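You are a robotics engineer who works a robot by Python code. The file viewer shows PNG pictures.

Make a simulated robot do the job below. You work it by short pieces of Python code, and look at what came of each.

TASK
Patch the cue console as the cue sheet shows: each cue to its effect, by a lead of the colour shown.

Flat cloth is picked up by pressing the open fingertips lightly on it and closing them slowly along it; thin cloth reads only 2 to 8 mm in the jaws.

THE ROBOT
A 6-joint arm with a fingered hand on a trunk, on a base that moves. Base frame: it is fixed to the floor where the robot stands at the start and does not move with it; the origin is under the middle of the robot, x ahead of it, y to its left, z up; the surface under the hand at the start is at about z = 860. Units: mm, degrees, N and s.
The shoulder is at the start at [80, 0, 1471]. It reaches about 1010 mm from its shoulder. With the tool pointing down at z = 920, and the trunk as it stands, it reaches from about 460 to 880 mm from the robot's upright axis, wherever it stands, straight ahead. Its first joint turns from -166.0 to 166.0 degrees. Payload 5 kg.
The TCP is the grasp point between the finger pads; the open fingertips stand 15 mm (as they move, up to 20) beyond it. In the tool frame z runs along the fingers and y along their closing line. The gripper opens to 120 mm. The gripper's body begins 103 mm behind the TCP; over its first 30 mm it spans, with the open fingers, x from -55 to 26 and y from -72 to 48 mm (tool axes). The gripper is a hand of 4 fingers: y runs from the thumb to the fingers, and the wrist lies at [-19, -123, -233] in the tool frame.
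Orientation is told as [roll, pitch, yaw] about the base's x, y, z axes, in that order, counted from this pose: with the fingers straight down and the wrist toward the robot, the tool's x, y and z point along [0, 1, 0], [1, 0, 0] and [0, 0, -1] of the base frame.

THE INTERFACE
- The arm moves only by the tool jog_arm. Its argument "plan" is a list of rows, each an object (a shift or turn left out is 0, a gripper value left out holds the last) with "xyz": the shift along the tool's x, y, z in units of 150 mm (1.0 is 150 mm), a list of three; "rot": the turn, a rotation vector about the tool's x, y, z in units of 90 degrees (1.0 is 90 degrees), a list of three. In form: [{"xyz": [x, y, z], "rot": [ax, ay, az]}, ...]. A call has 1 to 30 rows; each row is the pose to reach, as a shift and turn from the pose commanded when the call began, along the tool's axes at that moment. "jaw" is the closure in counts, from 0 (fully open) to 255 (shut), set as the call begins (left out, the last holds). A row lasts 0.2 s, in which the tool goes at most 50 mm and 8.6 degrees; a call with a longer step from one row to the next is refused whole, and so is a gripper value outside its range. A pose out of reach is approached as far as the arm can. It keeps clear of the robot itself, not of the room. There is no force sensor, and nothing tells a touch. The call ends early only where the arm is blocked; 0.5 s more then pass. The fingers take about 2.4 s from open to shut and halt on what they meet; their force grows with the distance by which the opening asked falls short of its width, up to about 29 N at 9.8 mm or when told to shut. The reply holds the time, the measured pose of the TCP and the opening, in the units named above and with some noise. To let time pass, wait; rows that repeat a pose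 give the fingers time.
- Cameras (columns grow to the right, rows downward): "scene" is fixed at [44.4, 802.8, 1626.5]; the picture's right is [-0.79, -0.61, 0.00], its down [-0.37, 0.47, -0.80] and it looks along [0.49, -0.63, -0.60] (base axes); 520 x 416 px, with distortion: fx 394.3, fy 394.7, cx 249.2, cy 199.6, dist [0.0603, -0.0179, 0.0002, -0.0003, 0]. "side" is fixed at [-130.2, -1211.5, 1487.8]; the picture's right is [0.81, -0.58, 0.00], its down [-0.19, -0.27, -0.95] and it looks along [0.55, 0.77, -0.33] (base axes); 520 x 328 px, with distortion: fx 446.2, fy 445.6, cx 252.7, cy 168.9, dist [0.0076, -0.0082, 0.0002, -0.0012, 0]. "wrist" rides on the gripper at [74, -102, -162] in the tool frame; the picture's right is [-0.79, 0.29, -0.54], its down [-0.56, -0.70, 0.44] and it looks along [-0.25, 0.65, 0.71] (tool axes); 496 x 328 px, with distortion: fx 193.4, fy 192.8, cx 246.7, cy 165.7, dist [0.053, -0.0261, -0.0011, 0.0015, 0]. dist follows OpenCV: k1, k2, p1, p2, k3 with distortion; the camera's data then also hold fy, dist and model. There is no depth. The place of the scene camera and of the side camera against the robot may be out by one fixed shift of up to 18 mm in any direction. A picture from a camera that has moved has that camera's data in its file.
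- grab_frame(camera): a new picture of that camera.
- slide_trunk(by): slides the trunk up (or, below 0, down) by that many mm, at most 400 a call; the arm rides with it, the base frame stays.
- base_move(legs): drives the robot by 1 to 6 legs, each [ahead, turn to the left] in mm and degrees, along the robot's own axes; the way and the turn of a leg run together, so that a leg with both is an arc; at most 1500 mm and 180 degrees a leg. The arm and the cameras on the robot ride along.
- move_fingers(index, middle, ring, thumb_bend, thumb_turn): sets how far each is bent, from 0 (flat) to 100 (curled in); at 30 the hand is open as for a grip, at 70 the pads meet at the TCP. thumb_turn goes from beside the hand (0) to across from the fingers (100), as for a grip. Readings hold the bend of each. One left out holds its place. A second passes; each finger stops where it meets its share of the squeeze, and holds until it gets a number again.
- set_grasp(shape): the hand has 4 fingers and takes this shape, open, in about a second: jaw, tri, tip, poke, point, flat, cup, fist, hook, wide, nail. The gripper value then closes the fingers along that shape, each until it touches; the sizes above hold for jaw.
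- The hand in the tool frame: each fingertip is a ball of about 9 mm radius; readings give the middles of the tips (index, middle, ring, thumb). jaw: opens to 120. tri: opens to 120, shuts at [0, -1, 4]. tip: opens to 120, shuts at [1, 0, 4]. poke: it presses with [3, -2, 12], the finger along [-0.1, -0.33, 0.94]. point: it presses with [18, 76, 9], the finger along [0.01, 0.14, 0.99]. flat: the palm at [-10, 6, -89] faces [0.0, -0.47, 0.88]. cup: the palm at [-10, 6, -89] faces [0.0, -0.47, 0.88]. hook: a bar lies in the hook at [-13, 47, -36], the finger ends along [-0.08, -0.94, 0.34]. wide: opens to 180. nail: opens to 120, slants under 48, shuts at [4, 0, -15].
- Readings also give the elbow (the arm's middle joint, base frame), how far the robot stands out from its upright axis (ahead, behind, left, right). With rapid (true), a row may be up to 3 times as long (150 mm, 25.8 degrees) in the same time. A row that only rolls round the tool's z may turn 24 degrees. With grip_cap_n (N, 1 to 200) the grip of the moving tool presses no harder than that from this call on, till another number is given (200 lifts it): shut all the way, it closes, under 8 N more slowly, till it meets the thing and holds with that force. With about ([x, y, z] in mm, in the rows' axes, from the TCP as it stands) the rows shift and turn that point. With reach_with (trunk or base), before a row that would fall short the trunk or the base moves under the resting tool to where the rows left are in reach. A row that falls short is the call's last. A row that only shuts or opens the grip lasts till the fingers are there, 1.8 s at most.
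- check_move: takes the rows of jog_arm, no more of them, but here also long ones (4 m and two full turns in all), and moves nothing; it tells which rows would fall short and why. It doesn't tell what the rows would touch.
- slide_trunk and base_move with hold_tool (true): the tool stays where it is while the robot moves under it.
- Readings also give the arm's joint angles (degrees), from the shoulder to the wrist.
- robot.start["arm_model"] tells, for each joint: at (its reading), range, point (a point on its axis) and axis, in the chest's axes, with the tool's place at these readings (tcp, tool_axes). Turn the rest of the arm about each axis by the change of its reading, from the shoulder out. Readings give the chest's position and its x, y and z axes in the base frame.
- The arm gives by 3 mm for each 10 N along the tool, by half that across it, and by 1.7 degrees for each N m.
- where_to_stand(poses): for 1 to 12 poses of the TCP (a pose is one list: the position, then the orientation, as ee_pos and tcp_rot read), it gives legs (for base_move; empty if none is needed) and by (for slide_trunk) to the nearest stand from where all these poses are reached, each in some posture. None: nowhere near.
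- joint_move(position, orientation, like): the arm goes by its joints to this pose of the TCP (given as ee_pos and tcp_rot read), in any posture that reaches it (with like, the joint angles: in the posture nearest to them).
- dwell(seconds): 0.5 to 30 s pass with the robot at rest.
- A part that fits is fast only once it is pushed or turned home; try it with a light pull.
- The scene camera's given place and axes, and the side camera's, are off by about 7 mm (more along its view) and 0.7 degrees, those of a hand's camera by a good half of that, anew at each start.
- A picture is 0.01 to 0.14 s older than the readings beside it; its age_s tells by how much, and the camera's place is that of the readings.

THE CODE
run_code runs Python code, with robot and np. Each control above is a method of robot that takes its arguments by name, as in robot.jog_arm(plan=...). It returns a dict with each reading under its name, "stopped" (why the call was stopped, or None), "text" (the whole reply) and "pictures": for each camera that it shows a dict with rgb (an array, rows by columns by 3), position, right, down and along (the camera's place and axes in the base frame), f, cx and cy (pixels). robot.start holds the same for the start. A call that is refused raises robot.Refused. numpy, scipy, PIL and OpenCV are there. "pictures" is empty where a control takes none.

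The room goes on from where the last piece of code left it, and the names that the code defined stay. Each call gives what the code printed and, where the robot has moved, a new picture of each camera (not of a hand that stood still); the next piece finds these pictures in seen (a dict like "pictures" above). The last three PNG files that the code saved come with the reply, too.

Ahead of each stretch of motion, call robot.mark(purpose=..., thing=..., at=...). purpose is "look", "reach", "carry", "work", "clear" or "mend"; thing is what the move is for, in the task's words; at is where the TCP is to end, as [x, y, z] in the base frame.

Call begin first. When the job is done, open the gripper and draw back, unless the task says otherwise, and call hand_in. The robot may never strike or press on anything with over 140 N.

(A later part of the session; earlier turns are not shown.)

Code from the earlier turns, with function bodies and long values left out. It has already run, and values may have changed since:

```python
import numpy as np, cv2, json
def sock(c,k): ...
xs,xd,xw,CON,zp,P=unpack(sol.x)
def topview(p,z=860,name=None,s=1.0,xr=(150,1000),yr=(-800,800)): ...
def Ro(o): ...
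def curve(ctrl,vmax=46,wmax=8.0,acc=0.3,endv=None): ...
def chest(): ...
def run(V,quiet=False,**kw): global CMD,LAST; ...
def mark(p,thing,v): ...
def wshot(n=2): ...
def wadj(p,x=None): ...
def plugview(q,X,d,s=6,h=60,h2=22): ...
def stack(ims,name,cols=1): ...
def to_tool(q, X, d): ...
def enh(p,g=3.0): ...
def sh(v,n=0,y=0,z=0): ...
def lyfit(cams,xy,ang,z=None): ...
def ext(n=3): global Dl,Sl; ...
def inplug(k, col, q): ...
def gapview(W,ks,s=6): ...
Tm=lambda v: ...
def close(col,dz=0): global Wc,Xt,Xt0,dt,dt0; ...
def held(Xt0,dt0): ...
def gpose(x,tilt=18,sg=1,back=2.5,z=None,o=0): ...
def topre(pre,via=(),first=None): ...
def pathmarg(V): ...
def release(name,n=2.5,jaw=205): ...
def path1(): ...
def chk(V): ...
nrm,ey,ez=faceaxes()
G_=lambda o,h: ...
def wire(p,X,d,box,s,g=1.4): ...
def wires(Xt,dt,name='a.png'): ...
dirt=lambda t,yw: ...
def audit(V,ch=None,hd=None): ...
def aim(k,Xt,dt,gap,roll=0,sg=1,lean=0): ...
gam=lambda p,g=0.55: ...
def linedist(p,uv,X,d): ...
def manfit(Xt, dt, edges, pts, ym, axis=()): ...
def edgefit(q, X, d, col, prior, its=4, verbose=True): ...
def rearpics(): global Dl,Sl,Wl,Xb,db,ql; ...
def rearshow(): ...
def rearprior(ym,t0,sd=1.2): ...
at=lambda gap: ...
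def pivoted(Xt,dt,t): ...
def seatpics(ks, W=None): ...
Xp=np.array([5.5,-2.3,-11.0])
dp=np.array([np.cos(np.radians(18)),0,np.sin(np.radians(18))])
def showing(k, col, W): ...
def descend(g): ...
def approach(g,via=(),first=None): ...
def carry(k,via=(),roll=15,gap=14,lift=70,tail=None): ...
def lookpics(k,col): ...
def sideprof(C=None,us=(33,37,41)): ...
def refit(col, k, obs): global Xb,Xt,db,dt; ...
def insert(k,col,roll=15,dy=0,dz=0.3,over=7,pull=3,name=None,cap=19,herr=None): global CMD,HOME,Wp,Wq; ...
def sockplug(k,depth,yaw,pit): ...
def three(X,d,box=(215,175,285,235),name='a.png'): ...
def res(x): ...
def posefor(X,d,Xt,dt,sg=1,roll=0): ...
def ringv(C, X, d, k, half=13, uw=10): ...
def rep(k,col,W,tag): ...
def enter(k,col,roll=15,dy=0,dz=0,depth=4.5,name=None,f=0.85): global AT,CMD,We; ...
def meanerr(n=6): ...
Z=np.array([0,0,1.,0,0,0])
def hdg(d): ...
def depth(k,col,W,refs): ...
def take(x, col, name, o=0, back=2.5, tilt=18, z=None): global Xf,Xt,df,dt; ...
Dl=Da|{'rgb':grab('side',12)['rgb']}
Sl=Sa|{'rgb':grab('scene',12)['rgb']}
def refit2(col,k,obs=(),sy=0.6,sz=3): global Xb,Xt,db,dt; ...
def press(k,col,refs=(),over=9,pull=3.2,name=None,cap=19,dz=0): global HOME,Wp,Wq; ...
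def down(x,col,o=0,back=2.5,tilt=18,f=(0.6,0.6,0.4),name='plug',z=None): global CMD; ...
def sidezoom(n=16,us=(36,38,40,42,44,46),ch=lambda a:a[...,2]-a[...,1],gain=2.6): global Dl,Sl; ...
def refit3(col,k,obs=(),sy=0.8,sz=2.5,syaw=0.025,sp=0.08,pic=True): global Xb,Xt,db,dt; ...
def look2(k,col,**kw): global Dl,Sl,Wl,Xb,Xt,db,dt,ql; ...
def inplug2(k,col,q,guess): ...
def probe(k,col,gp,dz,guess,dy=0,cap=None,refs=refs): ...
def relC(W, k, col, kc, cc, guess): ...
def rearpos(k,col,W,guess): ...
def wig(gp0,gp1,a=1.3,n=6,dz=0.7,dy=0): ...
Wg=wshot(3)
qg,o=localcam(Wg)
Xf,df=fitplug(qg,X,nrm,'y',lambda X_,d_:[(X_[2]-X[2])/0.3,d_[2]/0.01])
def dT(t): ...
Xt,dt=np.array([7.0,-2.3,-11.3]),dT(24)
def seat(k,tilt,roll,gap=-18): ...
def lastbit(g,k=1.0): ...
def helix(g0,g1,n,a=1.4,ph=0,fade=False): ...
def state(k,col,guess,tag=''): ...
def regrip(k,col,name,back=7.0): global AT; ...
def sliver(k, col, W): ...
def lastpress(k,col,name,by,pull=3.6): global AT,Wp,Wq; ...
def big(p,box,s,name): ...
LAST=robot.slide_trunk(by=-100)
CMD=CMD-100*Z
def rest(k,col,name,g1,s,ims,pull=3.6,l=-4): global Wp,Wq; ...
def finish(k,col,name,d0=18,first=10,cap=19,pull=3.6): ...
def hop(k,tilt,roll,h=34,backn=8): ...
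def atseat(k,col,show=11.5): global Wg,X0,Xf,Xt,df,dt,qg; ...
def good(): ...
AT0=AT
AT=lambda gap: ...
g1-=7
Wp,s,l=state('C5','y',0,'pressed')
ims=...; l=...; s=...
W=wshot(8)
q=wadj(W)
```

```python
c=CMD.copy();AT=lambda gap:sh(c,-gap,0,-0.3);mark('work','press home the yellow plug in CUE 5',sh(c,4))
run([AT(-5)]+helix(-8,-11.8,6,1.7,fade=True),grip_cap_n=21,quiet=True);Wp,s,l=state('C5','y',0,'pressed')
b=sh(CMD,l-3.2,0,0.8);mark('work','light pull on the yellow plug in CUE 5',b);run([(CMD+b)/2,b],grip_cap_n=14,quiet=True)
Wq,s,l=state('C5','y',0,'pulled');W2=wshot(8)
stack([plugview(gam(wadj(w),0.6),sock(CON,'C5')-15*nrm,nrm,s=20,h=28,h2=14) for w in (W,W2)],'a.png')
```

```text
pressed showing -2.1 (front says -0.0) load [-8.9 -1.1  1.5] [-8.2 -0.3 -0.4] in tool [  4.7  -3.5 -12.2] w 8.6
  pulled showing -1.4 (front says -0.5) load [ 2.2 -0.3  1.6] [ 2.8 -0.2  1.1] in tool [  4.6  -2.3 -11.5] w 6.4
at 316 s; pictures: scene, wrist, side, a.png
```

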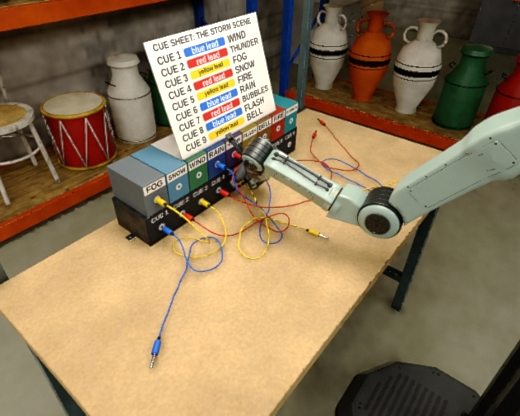

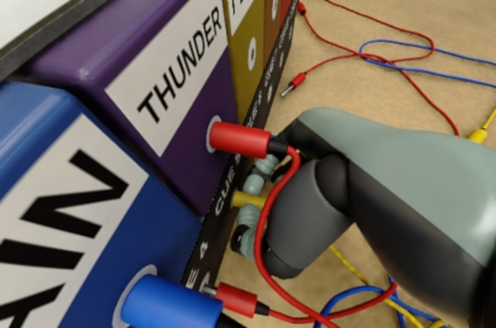

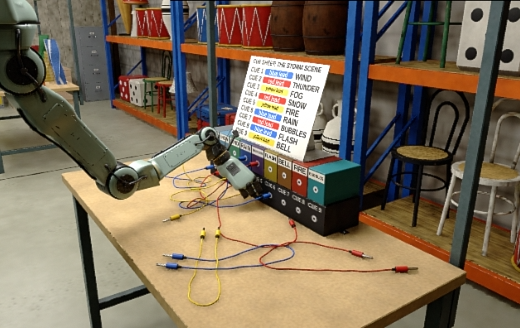

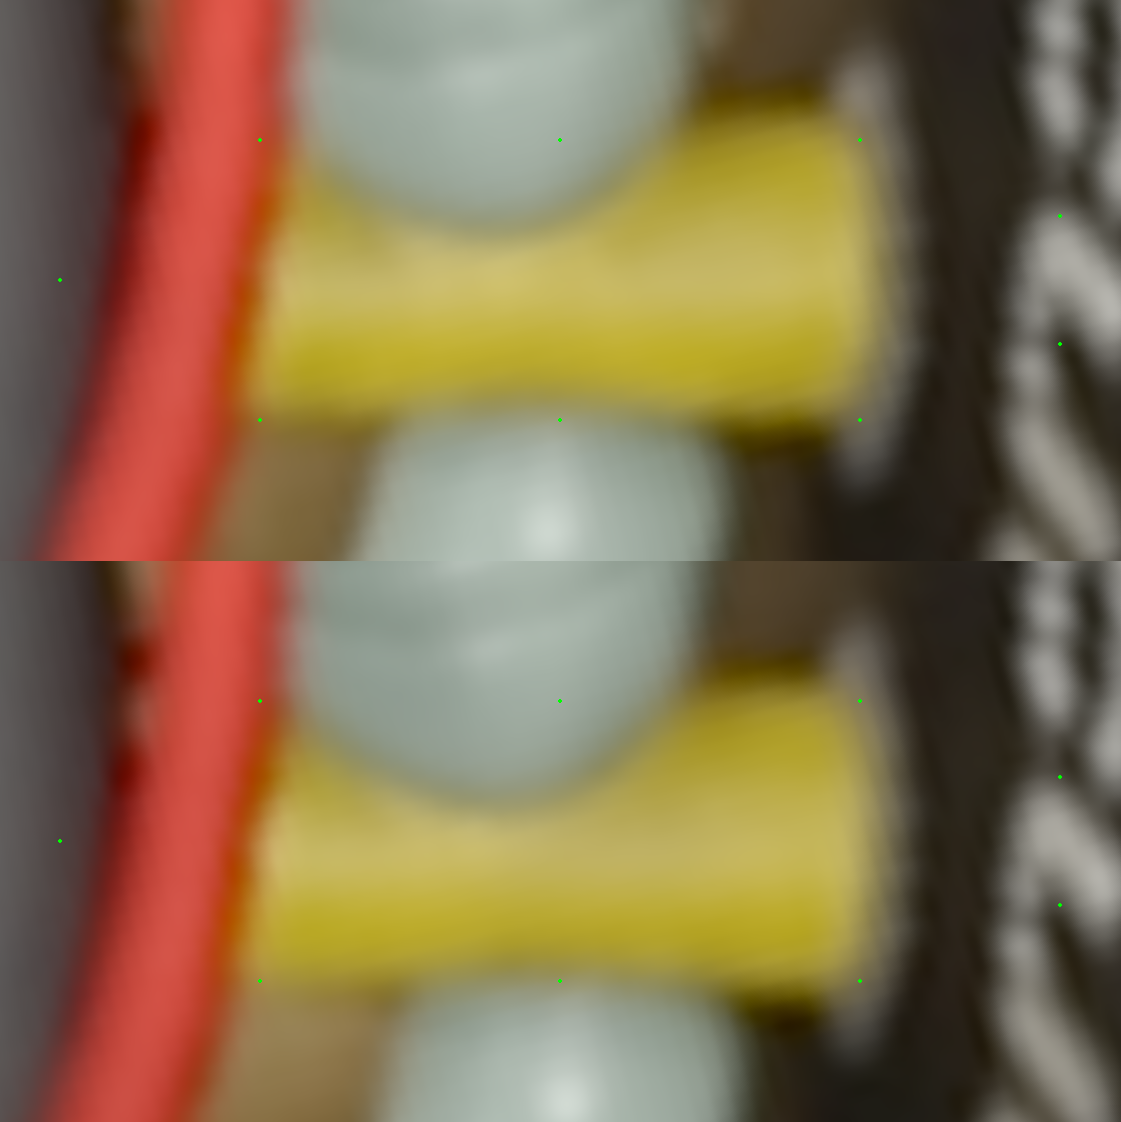

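```python
g=seat('C4',34,13);tl,up=lastbit(g);c0=sh(CMD,2.5);u0=np.r_[-Ro(CMD[3:])[:,2],0,0,0]
V=np.r_[curve([c0,sh(c0+u0*25,-4),sh(g,-75,-85,55),sh(g,-110,-50,105),sh(g,-100,70,105),sh(g,-42,85,42),sh(g+up*40,-6,18),g+up*27,g+up*17],vmax=42),tl];print(audit(V),V[:,:3].round(0))
release('yellow plug in CUE 5',2.5,jaw=203)
mark('mend','red plug in CUE 4, to press it home',g);run(V);atseat('C4','r',12)
```

```text
rows 16 margin 6 bend 77 step 9 elbow x 249 (>15) z 1001 gap 20 qend [-17.  30.  77. -34. -87. 119.] [[ 717.   10.  911.]
 [ 693.    8.  928.]
 [ 660.   10.  949.]
 [ 630.   19.  972.]
 [ 612.   45.  994.]
 [ 609.   83. 1003.]
 [ 615.  122. 1002.]
 [ 631.  154.  988.]
 [ 657.  164.  961.]
 [ 677.  140.  941.]
 [ 687.  107.  932.]
 [ 697.   88.  924.]
 [ 704.   85.  915.]
 [ 709.   87.  909.]
 [ 712.   88.  904.]
 [ 714.   88.  901.]]
t 320.6 stop None pose [711.2  88.7 903.6  -1.2  34.   12.7] err [-2.5  0.6  2.2 -0.1 -0.  -0.3] w 24.5 tips [4.2, 22.5, -14.1] [2.8, -22.5, -16.3] chz 1370.4
 no sockets seen
 fit cost 0.8 pin n=0 rms 0.00 body n=3 w 13.3 tip nan front 15.7 rear -18.1
 off [3.2 0.9 0. ] hdg -1.2 in tool [ 9.27 -1.48 -7.27] [33.92  0.09] he [-1.6  1.3  2.2]
at 321 s; pictures: scene, wrist, side, b.png
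```

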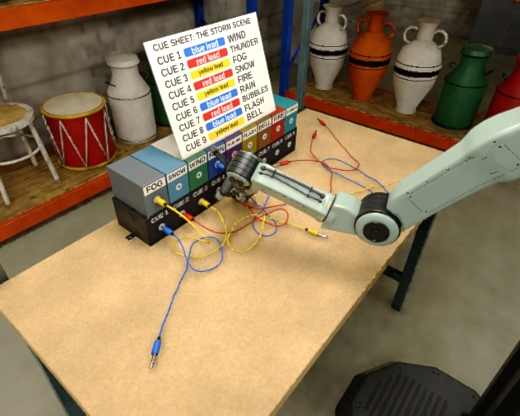

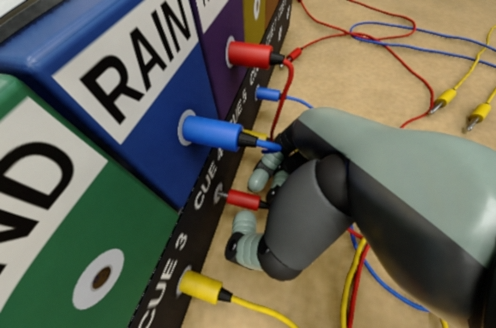

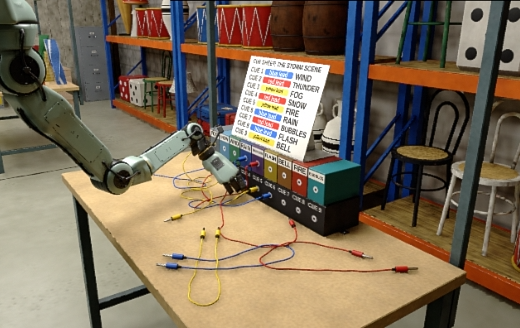

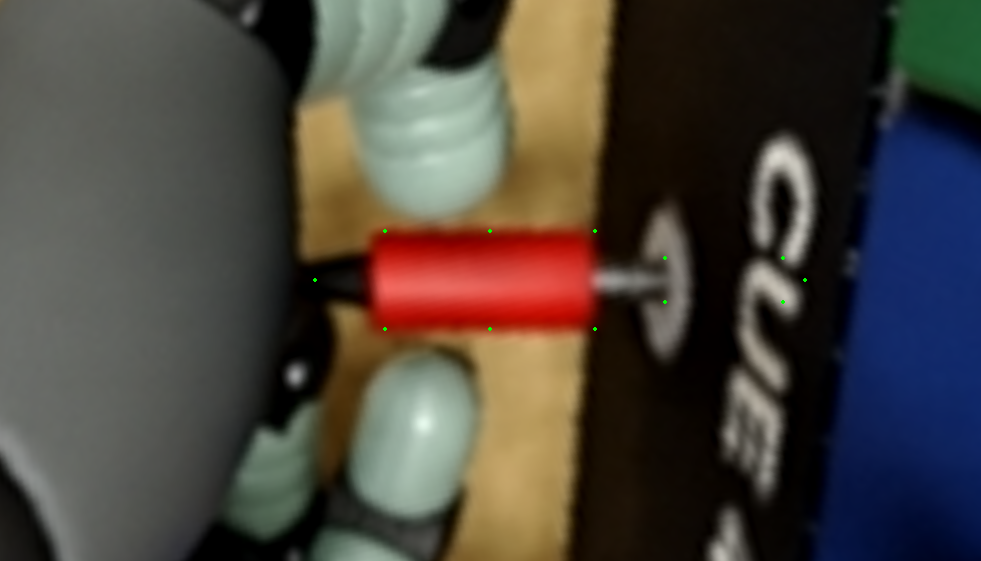

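```python
def unbias():
    global Xf,Xt
    hc=(Xf-qg['position'])@nrm+15;Xf=Xf-nrm*max(0,7*hc/190+0.3);Xt=to_tool(qg,Xf,df)[0];print(' unbiased',Xt)
unbias()
def finish(k,col,name,d0=18,first=10,cap=20,pull=3.6):
    mark('work','press home the '+name,AT(-30))
    g1=-d0-first;run([AT(-d0-3)]+helix(-d0-4,g1,6,1.6),grip_cap_n=cap,quiet=True)
    W,s,l=state(k,col,30-d0-4,'half');ims=gapview(W,[k],8)
    if s>30-d0-2.5 and LAST['gripper_width']>5:
        run(helix(g1,g1-3.5,5,1.8,ph=1.257*6),quiet=True);g1-=3.5;s0=s;W,s,l=state(k,col,s-2,'on');ims+=gapview(W,[k],8)
        if s>s0-1.5: stack(ims,'a.png');print('STUCK at',g1);return False
    if LAST['gripper_width']<4.5: stack(ims,'a.png');return False
    return rest(k,col,name,g1,s+0.5,ims,pull,l)
print(regrip('C4','r','red plug in CUE 4',back=7.5))
```

```text
unbiased [ 7.56 -1.48 -8.42]
t 322.1 stop None pose [715.1  88.4 899.9  -1.1  33.9  12.9] err [-0.6  0.2  1.4  0.  -0.1 -0.1] w 9.4 tips [6.8, 11.8, -14.6] [4.2, -17.6, -17.0] chz 1370.4
 fix [ 1.9  0.  -2.9] depth 19.2 rows 2 margin 30 bend 71 step 1 elbow x 316 (>15) z 1045 gap 7 qend [-17.  33.  71. -34. -85. 120.]
  half showing 5.7 (front says 5.2) load [-5.3 -1.4  0.7] [-5.3 -1.2  1.9] in tool [  7.2  -2.9 -13.6] w 8.1
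  pressed showing -1.9 (front says -1.1) load [-5.3 -1.   3.3] [-5.7 -2.1  2.5] in tool [  5.8  -3.2 -11.3] w 7.9
  pulled showing -1.8 (front says -1.0) load [ 1.8 -0.1  2.8] [ 2.4 -0.2  3.5] in tool [  7.6  -2.3 -11. ] w 6.4
True
at 326 s; pictures: scene, wrist, side, a.png
```

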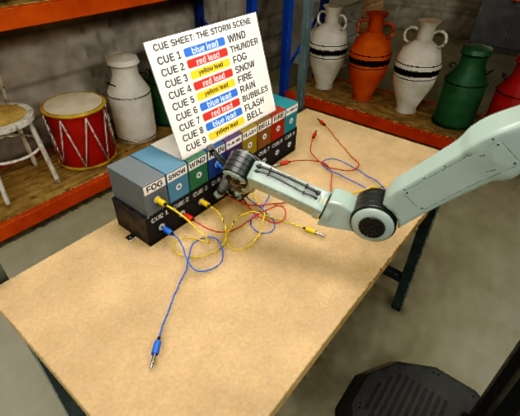

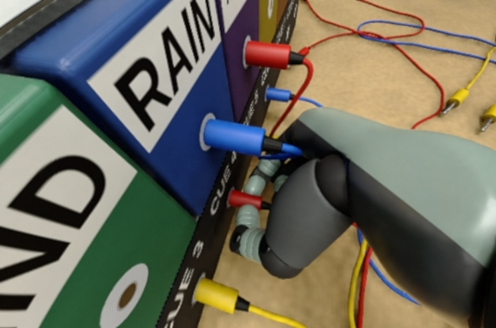

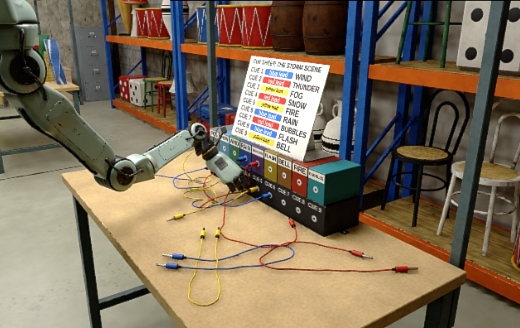

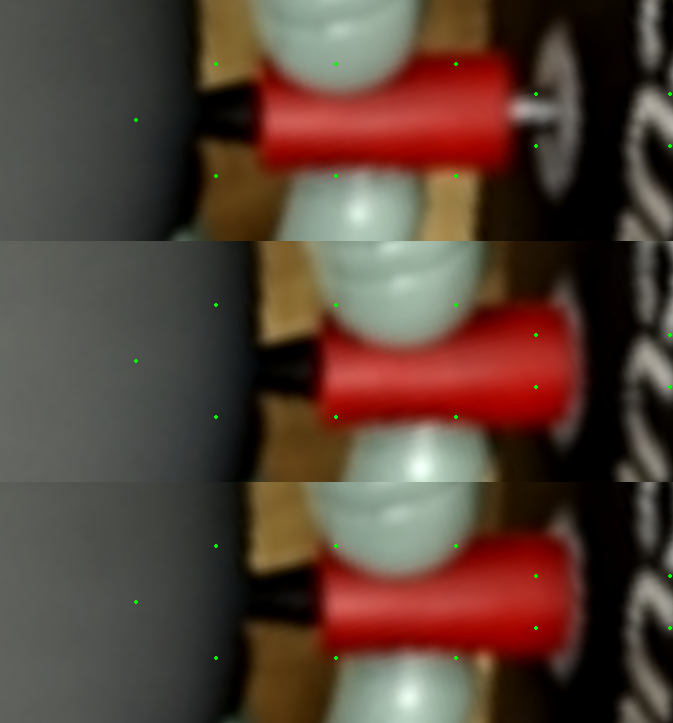

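```python
CMD=CMD+1.4*Z
def atseat2(k,col,show=11.5): atseat(k,col,show);unbias()
g,V=hop('C2',29,16,h=44,backn=10);print(audit(V),V[:,:3].round(0))
release('red plug in CUE 4',2.2,jaw=203)
mark('mend','red plug in CUE 2, to press it home',g);run(V);atseat2('C2','r',11)
if good(): print(regrip('C2','r','red plug in CUE 2',back=7.5))
```

```text
rows 12 margin 16 bend 57 step 6 elbow x 303 (>15) z 1037 gap 18 qend [-29.  42.  57. -32. -89. 131.] [[720.  87. 908.]
 [704.  90. 923.]
 [689. 110. 936.]
 [684. 139. 941.]
 [683. 169. 942.]
 [686. 198. 940.]
 [694. 222. 932.]
 [704. 233. 923.]
 [708. 236. 916.]
 [712. 238. 909.]
 [715. 240. 904.]
 [717. 240. 902.]]
t 329.3 stop None pose [714.3 242.  899.7  -1.   29.3  15.9] err [-2.3  1.6 -1.9  0.1  0.3 -0.1] w 25.9 tips [3.4, 21.7, -15.1] [2.2, -22.3, -17.5] chz 1372.0
 sockets ['E2'] shift [-0.52 -0.46  0.45  0.01 -0.    0.  ] cost 0.3
 fit cost 0.0 pin n=0 rms 0.00 body n=3 w 13.3 tip nan front 15.7 rear -16.1
 off [ 0.7  0.  -0. ] hdg -1.1 in tool [ 10.    -1.69 -11.24] [29.21  0.1 ] he [-1.6  1.  -1.2]
 unbiased [  8.68  -1.7  -11.98]
t 330.9 stop None pose [716.  241.7 901.3  -1.1  29.3  15.9] err [-1.5  2.1 -0.3  0.   0.3 -0.1] w 8.9 tips [5.4, 11.4, -14.9] [2.5, -17.4, -16.8] chz 1372.0
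 fix [ 0.9 -0.8  0. ] depth 18.2 rows 2 margin 28 bend 50 step 2 elbow x 356 (>15) z 1109 gap 8 qend [-28.  46.  50. -32. -86. 132.]
  half showing 8.0 (front says 8.5) load [-2.3 -0.5 -1.3] [-2.7  0.6 -0.9] in tool [  2.9  -2.6 -15. ] w 6.5
  pressed showing -0.1 (front says 0.7) load [-5.8  1.1 -1.6] [-4.7  1.3 -1.6] in tool [  2.6  -2.5 -15.6] w 7.6
  pulled showing -1.7 (front says -1.0) load [ 2.9  1.9 -0.6] [ 1.5  1.2 -1.3] in tool [  4.4  -1.4 -13.8] w 6.5
True
at 336 s; pictures: scene, wrist, side, b.png, a.png
```

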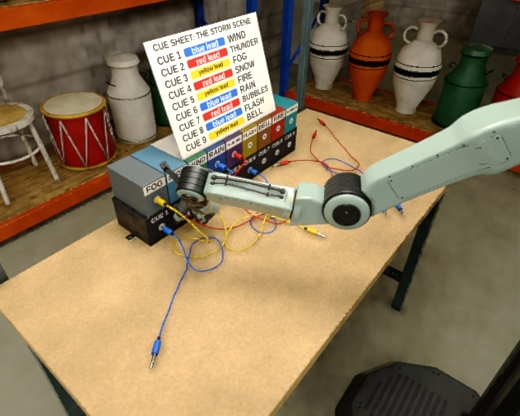

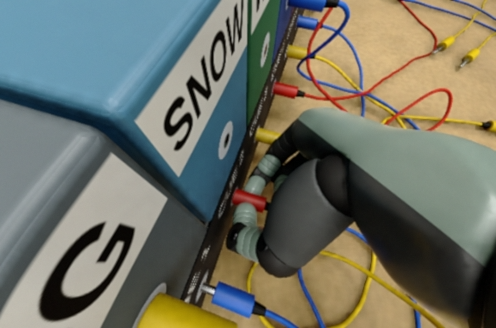

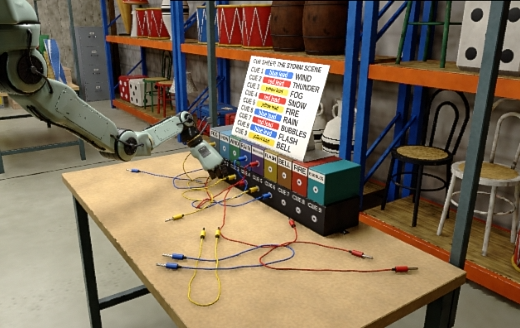

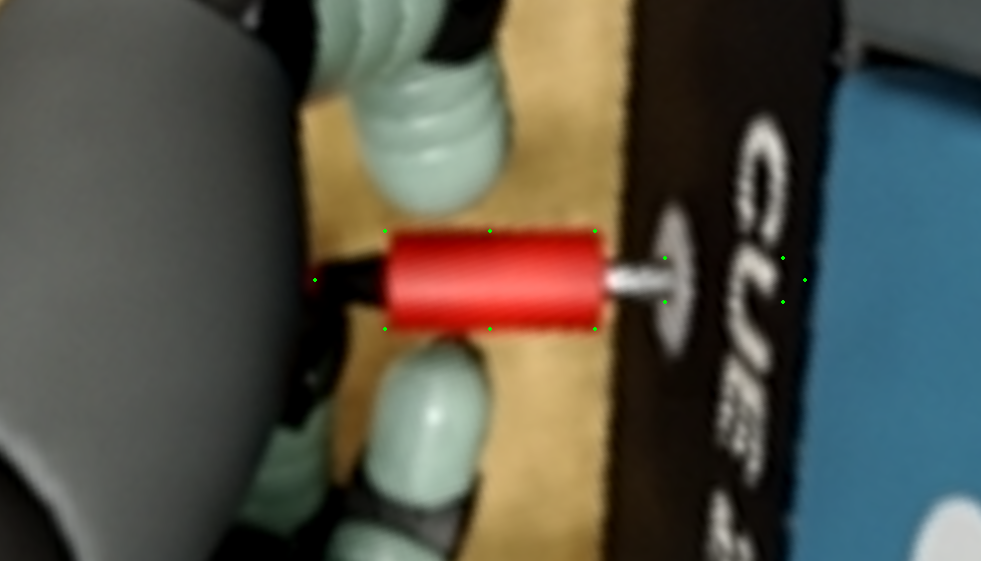

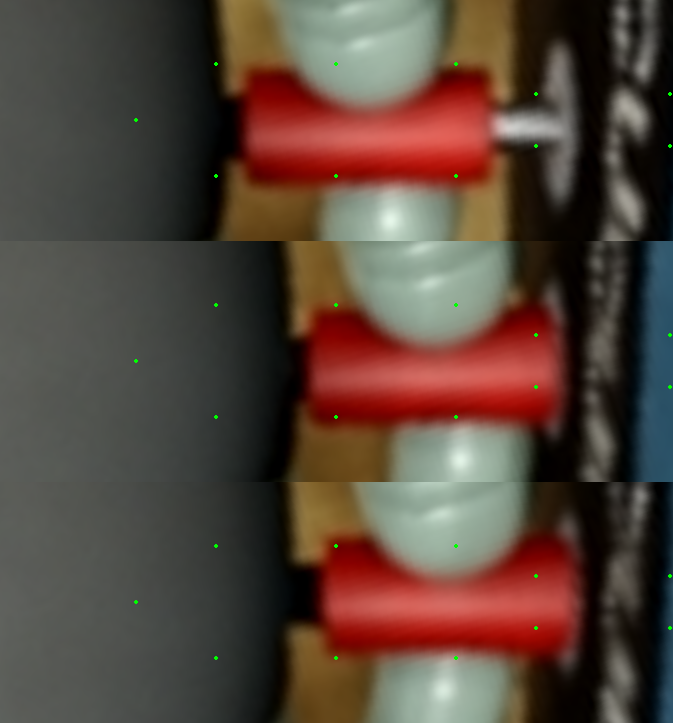

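```python
g,V=hop('C1',35,20,h=36,backn=10);print(audit(V),audit([seat('C1',35,20,-40)]),V[:,:3].round(0))
release('red plug in CUE 2',2.3,jaw=203)
mark('mend','blue plug in CUE 1, to press it home',g);run(V);atseat2('C1','b',11)
```

```text
rows 10 margin 21 bend 47 step 7 elbow x 317 (>15) z 1075 gap 15 qend [-35.  47.  47. -33. -83. 144.] rows 1 margin 26 bend 37 step 0 elbow x 366 (>15) z 1149 gap 2 qend [-33.  52.  37. -34. -78. 146.] [[727. 238. 909.]
 [714. 238. 923.]
 [696. 253. 935.]
 [689. 278. 935.]
 [694. 299. 928.]
 [704. 309. 920.]
 [709. 312. 914.]
 [713. 314. 908.]
 [716. 316. 904.]
 [718. 317. 901.]]
t 339.2 stop None pose [717.4 316.2 901.4  -0.6  35.2  20.1] err [-0.9 -0.5  0.2  0.5  0.2  0.1] w 24.7 tips [4.8, 21.9, -15.6] [2.8, -22.0, -15.8] chz 1371.8
 no sockets seen
 fit cost 0.9 pin n=0 rms 0.00 body n=3 w 13.7 tip nan front 15.7 rear -18.1
 off [ 3.8  1.4 -0. ] hdg -1.2 in tool [10.39 -2.61 -9.44] [35.01  0.5 ] he [ 0.3  1.3 -0.5]
 unbiased [  8.6   -2.63 -10.69]
at 339 s; pictures: scene, wrist, side, b.png
```

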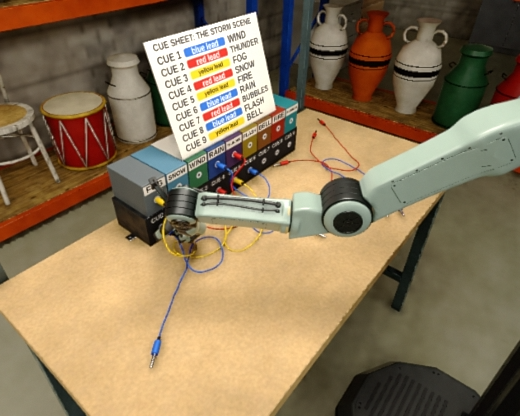

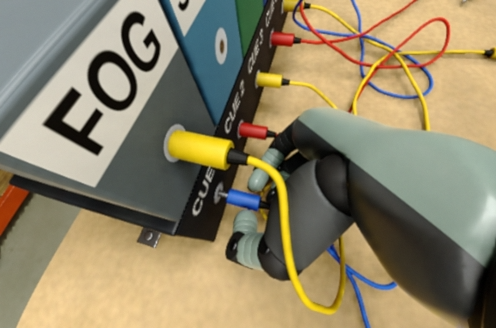

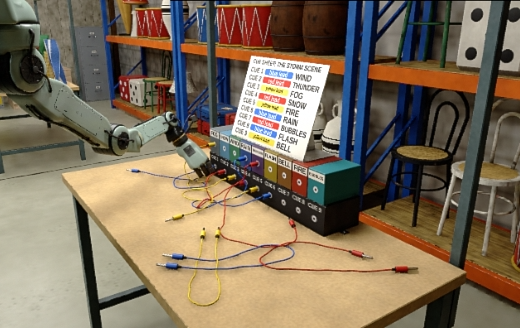

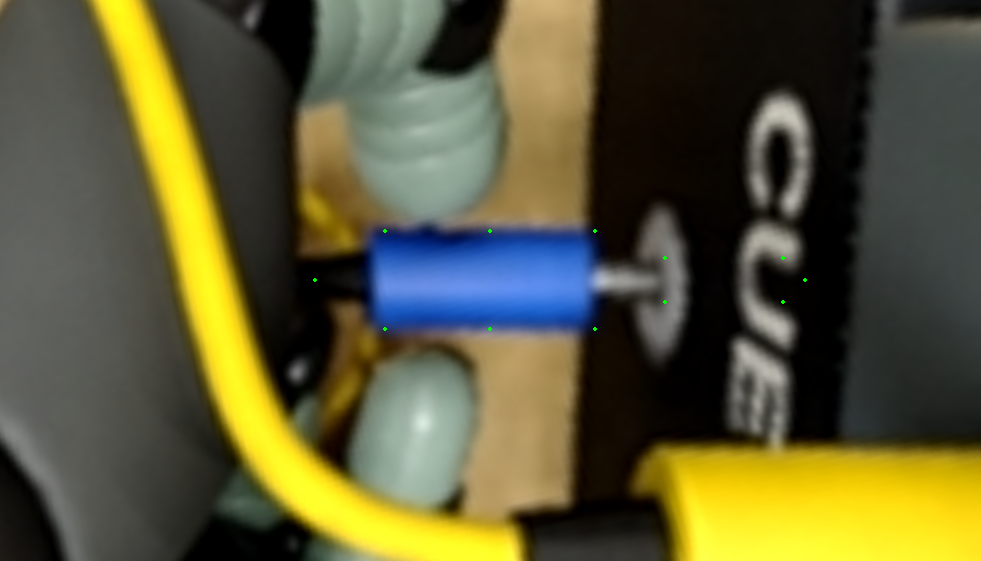

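```python
plugview(gam(wadj(Wg),0.7),sock(CON,'E1')-15*nrm,nrm,s=14,h=32,h2=14).save('c.png')
print(regrip('C1','b','blue plug in CUE 1',back=7.5))
```

```text
t 340.7 stop None pose [719.2 317.5 899.3  -0.7  35.1  20.1] err [-0.7  0.8 -1.9  0.4  0.1  0.1] w 10.5 tips [6.2, 11.0, -15.9] [3.4, -17.1, -17.0] chz 1371.7
 fix [1.5 0.  0. ] depth 20.6 rows 2 margin 27 bend 39 step 2 elbow x 357 (>15) z 1135 gap 8 qend [-34.  50.  39. -33. -79. 145.]
  half showing 9.4 (front says 8.2) load [-7.2 -1.3 -2.3] [-5.8 -1.5 -2.3] in tool [  6.3  -3.2 -14.5] w 9.0
  on showing 6.0 (front says 4.6) load [-6.2 -1.1 -2.5] [-7.8 -1.7 -3.1] in tool [  5.5  -2.8 -15.3] w 9.0
  pressed showing 1.6 (front says 1.4) load [-9.3 -0.  -3.3] [-8.3  0.1 -3.4] in tool [  5.6  -3.6 -16. ] w 9.1
NOT HOME
False
at 345 s; pictures: scene, wrist, side, c.png, a.png
```

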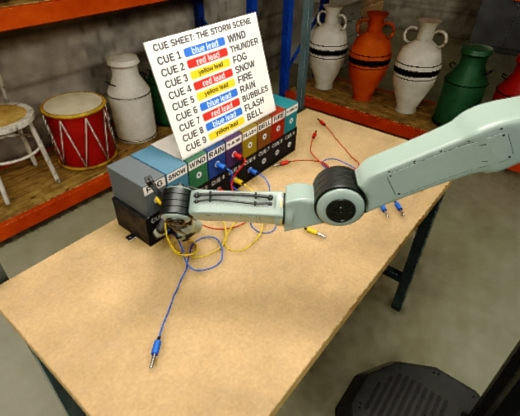

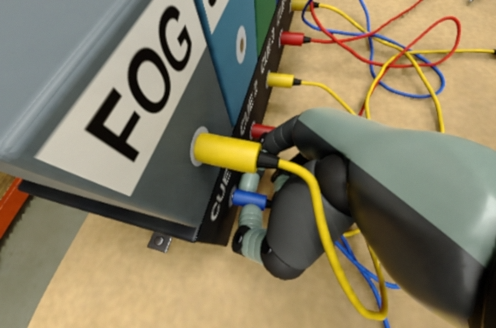

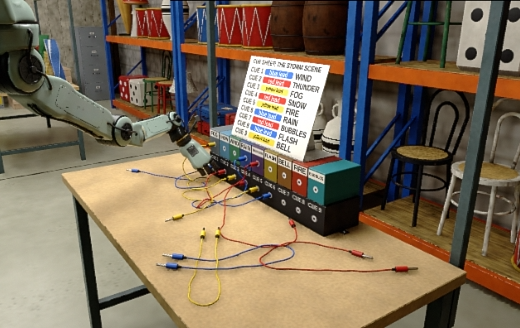

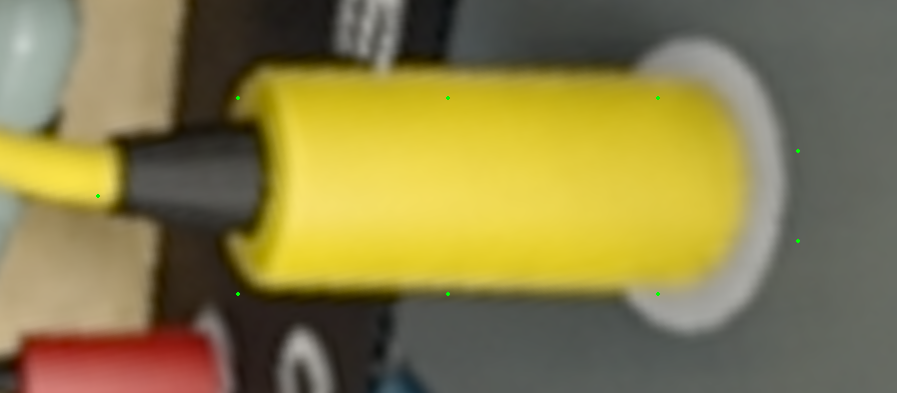

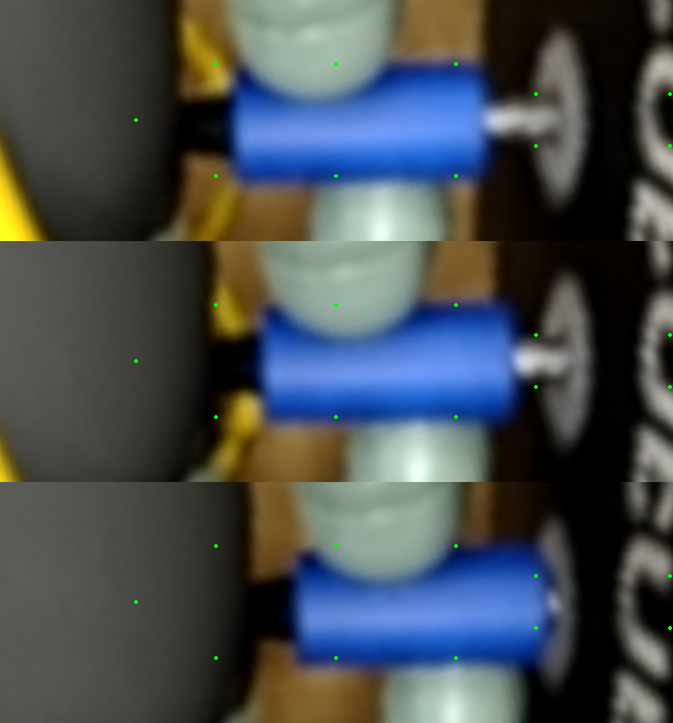

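```python
c=sh(CMD,0,0,-4.5);AT=lambda gap:sh(c,-gap)
run([sh(CMD,0,0,-2.2)]+helix(0,-0.5,6,1.5,ph=-1.257,fade=True),quiet=True);Wp,s,l=state('C1','b',0,'pressed');ims=gapview(Wp,['C1'],8)
if s<-0.3 and l<-4.5:
    b=sh(CMD,l-3.6,0,2.5);mark('work','light pull on the blue plug in CUE 1',b);run([(CMD+b)/2,b],grip_cap_n=14,quiet=True)
    Wq,s,l=state('C1','b',0,'pulled');ims+=gapview(Wq,['C1'],8)
stack(ims,'a.png')
```

```text
pressed showing 0.0 (front says -0.1) load [-7.4  0.6  0.8] [-6.8  0.3  0.8] in tool [  5.4  -3.  -16.9] w 9.8
at 347 s; pictures: scene, wrist, side, a.png
```

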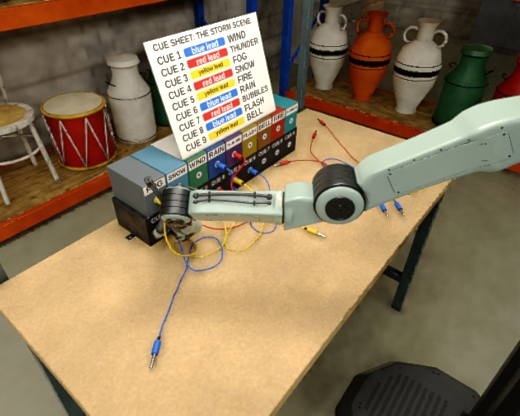

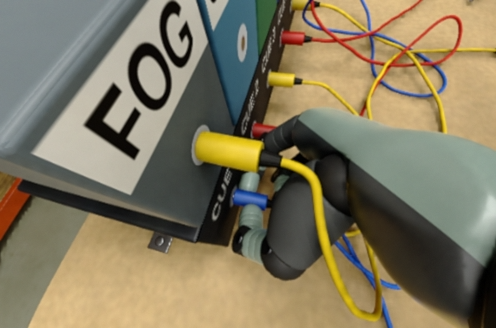

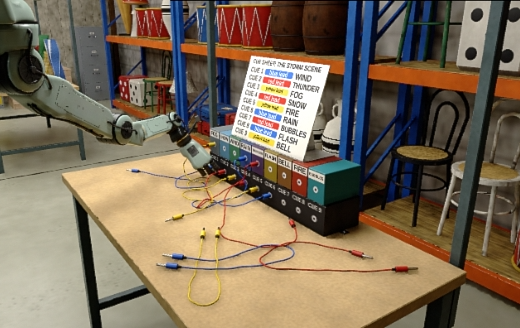

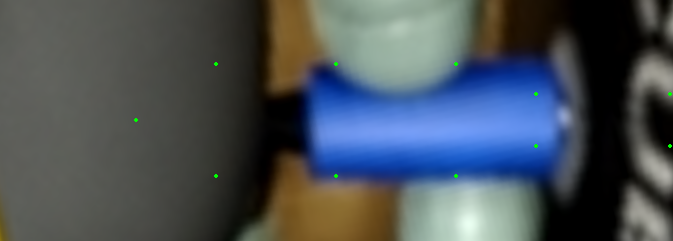

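```python
print(LAST['fingertips'],LAST.get('bend'));W=wshot(4);big(gam(W,0.6),(215,90,345,230),8,'a.png')
ext();big(gam(Dl,0.7),(175,135,255,195),14,'b.png')
for r_ in (16,13,10): print(r_,audit([np.r_[CMD[:5],r_]]))
```

```text
[[11.4, 10.8, -14.6], [-11.6, -3.0, -69.5], [-33.3, -4.8, -78.7], [0.2, -16.0, -19.7]] [75.0, 100.0, 100.0, 48.0, 100.0]
16 rows 1 margin 19 bend 21 step 0 elbow x 384 (>15) z 1193 gap 1 qend [-34.  59.  21. -38. -73. 151.]
13 OUT OF REACH at rows [0]
10 OUT OF REACH at rows [0]
at 347 s; pictures: a.png, b.png
```

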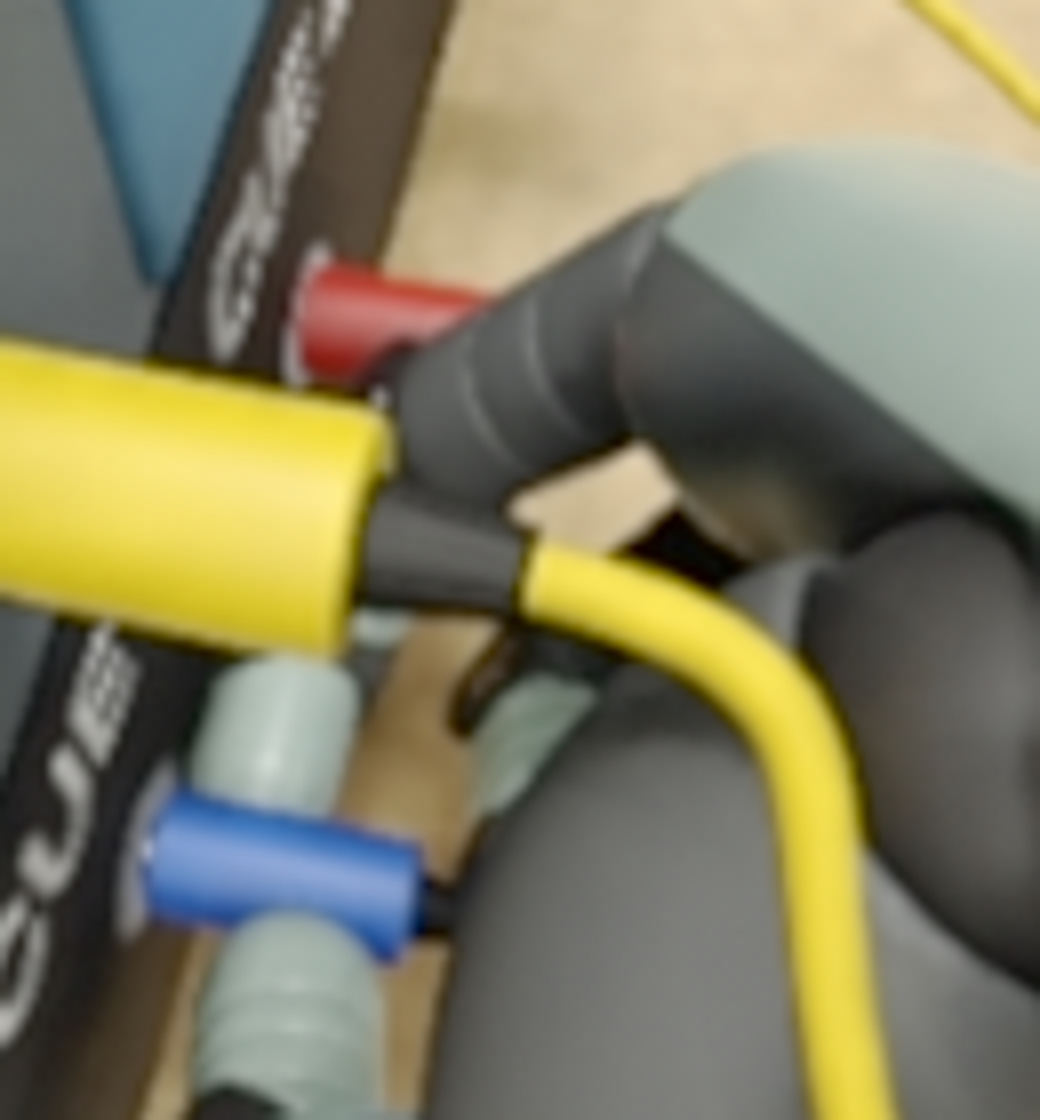

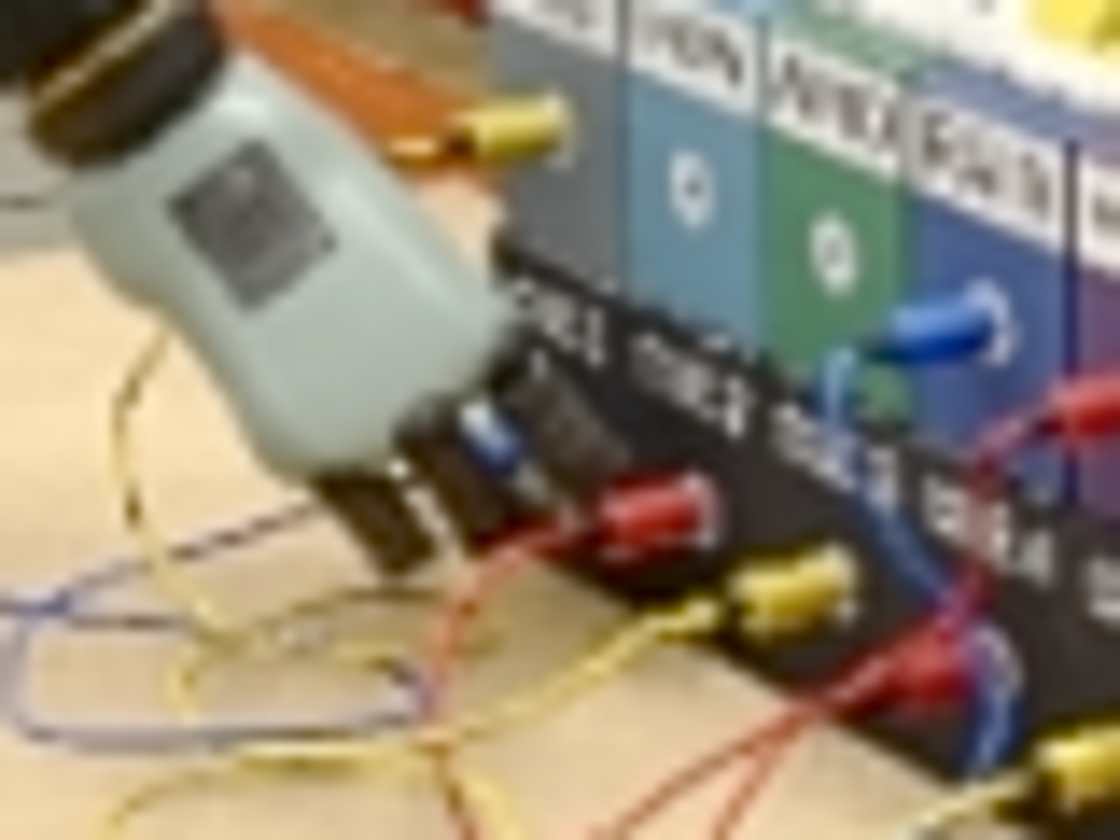

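```python
c=sh(CMD,0,2.2,-0.5);AT=lambda gap:sh(c,-gap)
run(helix(0,-1.2,6,1.4,ph=0,fade=True),quiet=True);Wp,s,l=state('C1','b',0,'pressed');print(LAST['fingertips']);ims=gapview(Wp,['C1'],8)
stack(ims,'a.png')
```

```text
pressed showing -0.6 (front says -0.5) load [-7.9 -2.4  0.5] [-7.8 -1.6  1.4] in tool [  5.5  -4.1 -17.4] w 9.7
[[10.5, 11.4, -15.1], [-11.6, -3.0, -69.5], [-33.3, -4.8, -78.7], [0.2, -16.0, -19.7]]
at 348 s; pictures: scene, wrist, side, a.png
```

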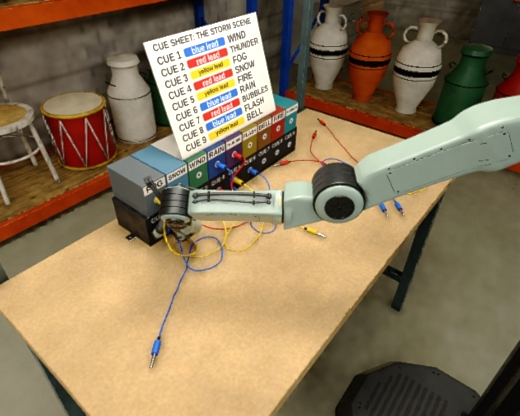

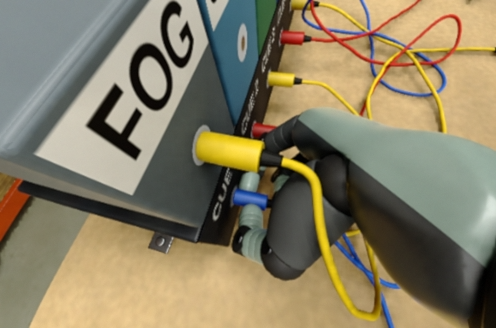

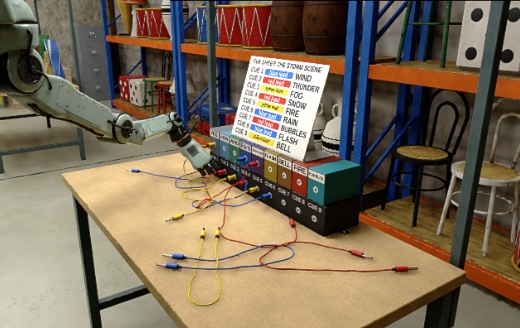

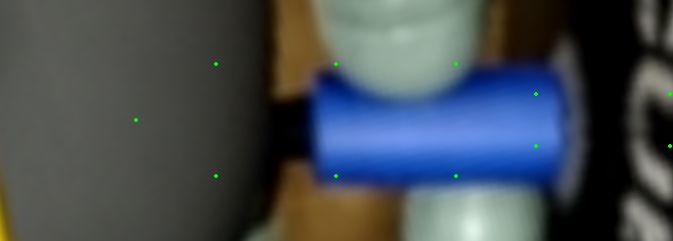

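```python
n0=sh(CMD,-7.5,-1.8,2.5);mark('mend','blue plug in CUE 1, fresh grip',n0)
run([(CMD+n0)/2,n0],quiet=True);run([n0,n0],jaw=212,quiet=True)
g=seat('C1',32,20,-28.7);g=sh(g,-2,0,0.8);run([g]);atseat2('C1','b',1.3)
```

```text
t 351.0 stop None pose [727.7 315.8 901.2  -1.   31.9  20. ] err [ 0.8 -0.7 -1.   0.1 -0.1  0. ] w 21.8 tips [3.9, 21.3, -14.6] [2.6, -20.1, -16.8] chz 1371.0
 no sockets seen
 fit cost 1.6 pin n=0 rms 0.00 body n=2 w 15.6 tip nan front 15.7 rear -16.8
 off [ 1.6 -0.6  0. ] hdg -1.1 in tool [ 8.94 -2.57 -9.72] [31.89  0.18] he [ 0.4 -0.9 -0.6]
 unbiased [  7.42  -2.58 -10.66]
at 351 s; pictures: scene, wrist, side, b.png
```

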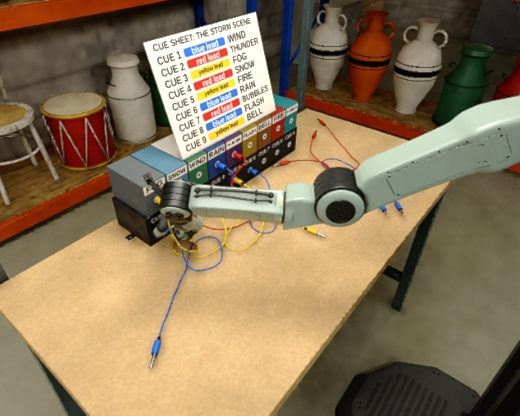

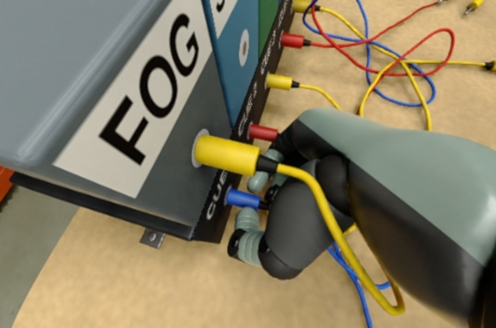

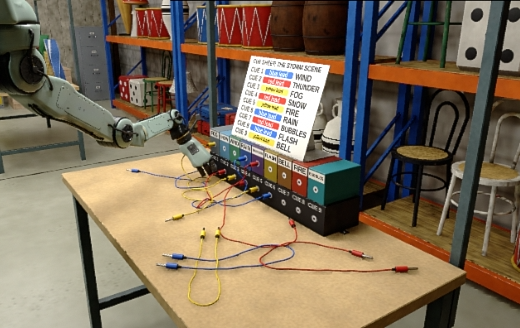

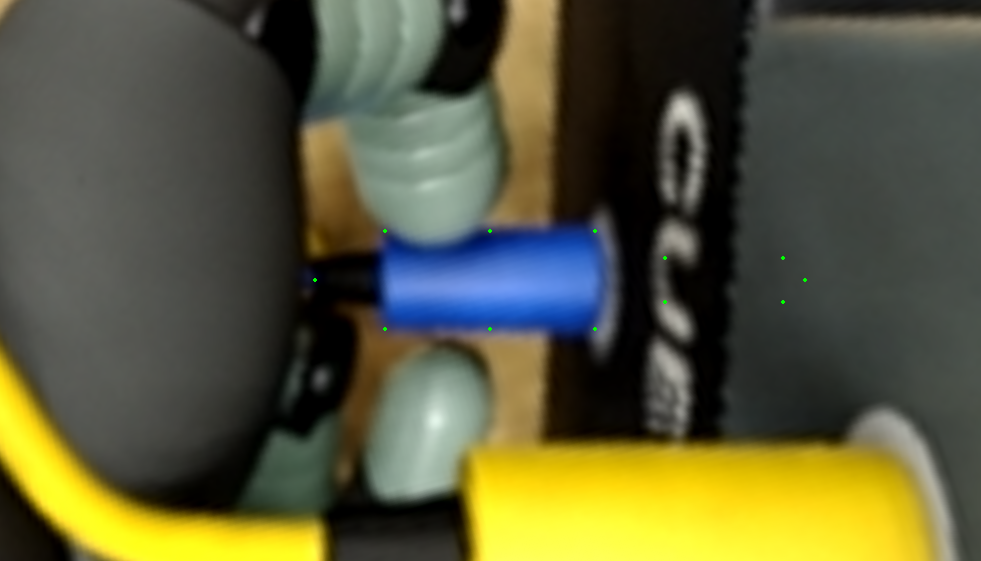

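```python
run([CMD],jaw=255,grip_cap_n=13)
c=CMD.copy();AT=lambda gap:sh(c,-gap,0,-0.2*max(0,-gap));mark('work','press home the blue plug in CUE 1',sh(c,1.3))
run([AT(-3)]+helix(-4.5,-9,7,1.6,fade=True),grip_cap_n=19,quiet=True);Wp,s,l=state('C1','b',0,'pressed');print(LAST['fingertips']);ims=gapview(Wp,['C1'],8)
if s<-0.9:
    b=sh(CMD,l-3.6,0,1.8);mark('work','light pull on the blue plug in CUE 1',b);run([(CMD+b)/2,b],grip_cap_n=14,quiet=True)
    Wq,s,l=state('C1','b',0,'pulled');ims+=gapview(Wq,['C1'],8)
stack(ims,'a.png')
```

```text
t 352.1 stop None pose [727.  317.3 900.7  -1.   31.9  20. ] err [ 0.1  0.8 -1.5  0.1 -0.1  0. ] w 11.2 tips [5.9, 12.4, -14.7] [2.6, -16.9, -18.2] chz 1371.1
  pressed showing -1.4 (front says -1.1) load [-5.8  0.9  0.3] [-6.4  1.  -0.3] in tool [  8.2  -1.8 -11.6] w 10.2
[[5.9, 12.4, -14.7], [-10.7, -2.2, -69.2], [-32.8, -5.0, -77.9], [2.2, -15.0, -18.0]]
  pulled showing -0.8 (front says -0.6) load [ 1.3 -0.6 -0.4] [1.4 0.1 0. ] in tool [ 8.8 -2.7 -9.5] w 8.3
at 355 s; pictures: scene, wrist, side, a.png
```

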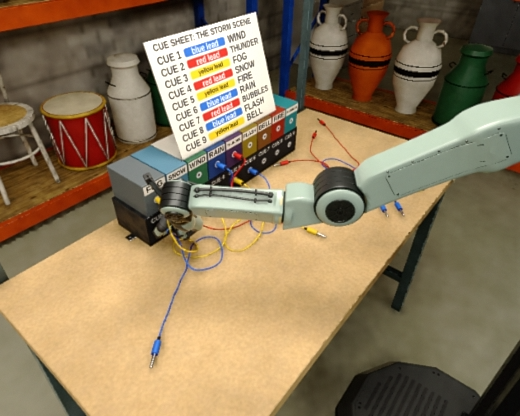

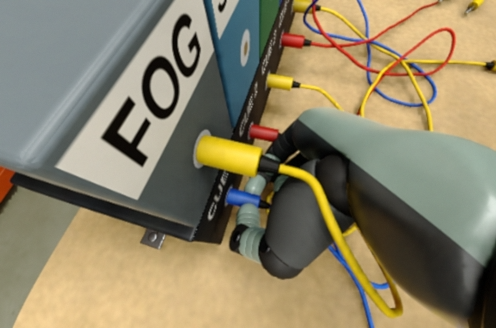

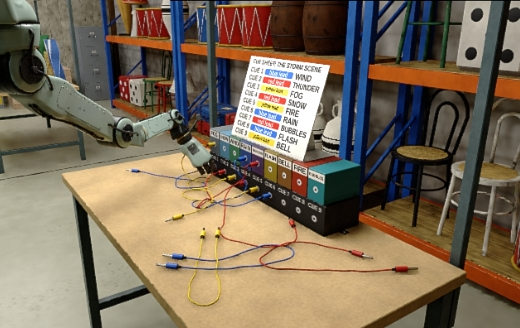

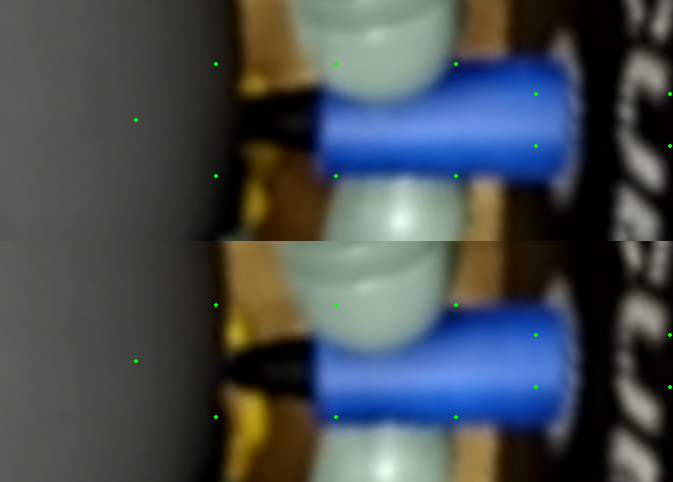

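```python
ext();bl=lyfit([Sl],(496,556),126);print(bl);topview(Sl,zp-4,'a.png',1.5,(300,760),(-250,620))
g=gpose(bl);pre=g+24*Z;c0=sh(CMD,1.6);u0=np.r_[-Ro(CMD[3:])[:,2],0,0,0]
mid=np.r_[590,300,945,8,26,14];ch,hd=chest()
V1=curve([c0,sh(c0+u0*25,-4),sh(c0,-70,-25,38),mid]);print(audit(V1))
V2=curve([mid+100*Z,np.r_[560,380,1045,45,20,6],np.r_[505,520,985,110,18,0],pre+60*Z,pre+22*Z,pre]);print(audit(V2,ch+[0,0,100],hd))
for gp in (60,14,-30,-37): print(audit([aim('E3',Xp,dp,gp,15)],ch+[0,0,100],hd))
```

```text
[496.02 556.48 125.77]
rows 6 margin 8 bend 48 step 12 elbow x 267 (>15) z 1043 gap 26 qend [ -39.   31.   85.  -34. -107.  120.]
rows 19 margin 8 bend 54 step 9 elbow x 228 (>15) z 1122 gap 150 qend [-44.  33.  54.  12. -48.   9.]
rows 1 margin 10 bend 80 step 0 elbow x 300 (>15) z 1142 gap 102 qend [ -24.   31.   80.  -28. -105.  114.]
rows 1 margin 15 bend 69 step 0 elbow x 336 (>15) z 1172 gap 56 qend [ -22.   37.   69.  -27. -100.  115.]
rows 1 margin 22 bend 55 step 0 elbow x 373 (>15) z 1210 gap 12 qend [-21.  45.  55. -27. -93. 117.]
rows 1 margin 23 bend 52 step 0 elbow x 379 (>15) z 1217 gap 5 qend [-20.  46.  52. -27. -92. 117.]
at 355 s; pictures: a.png
```

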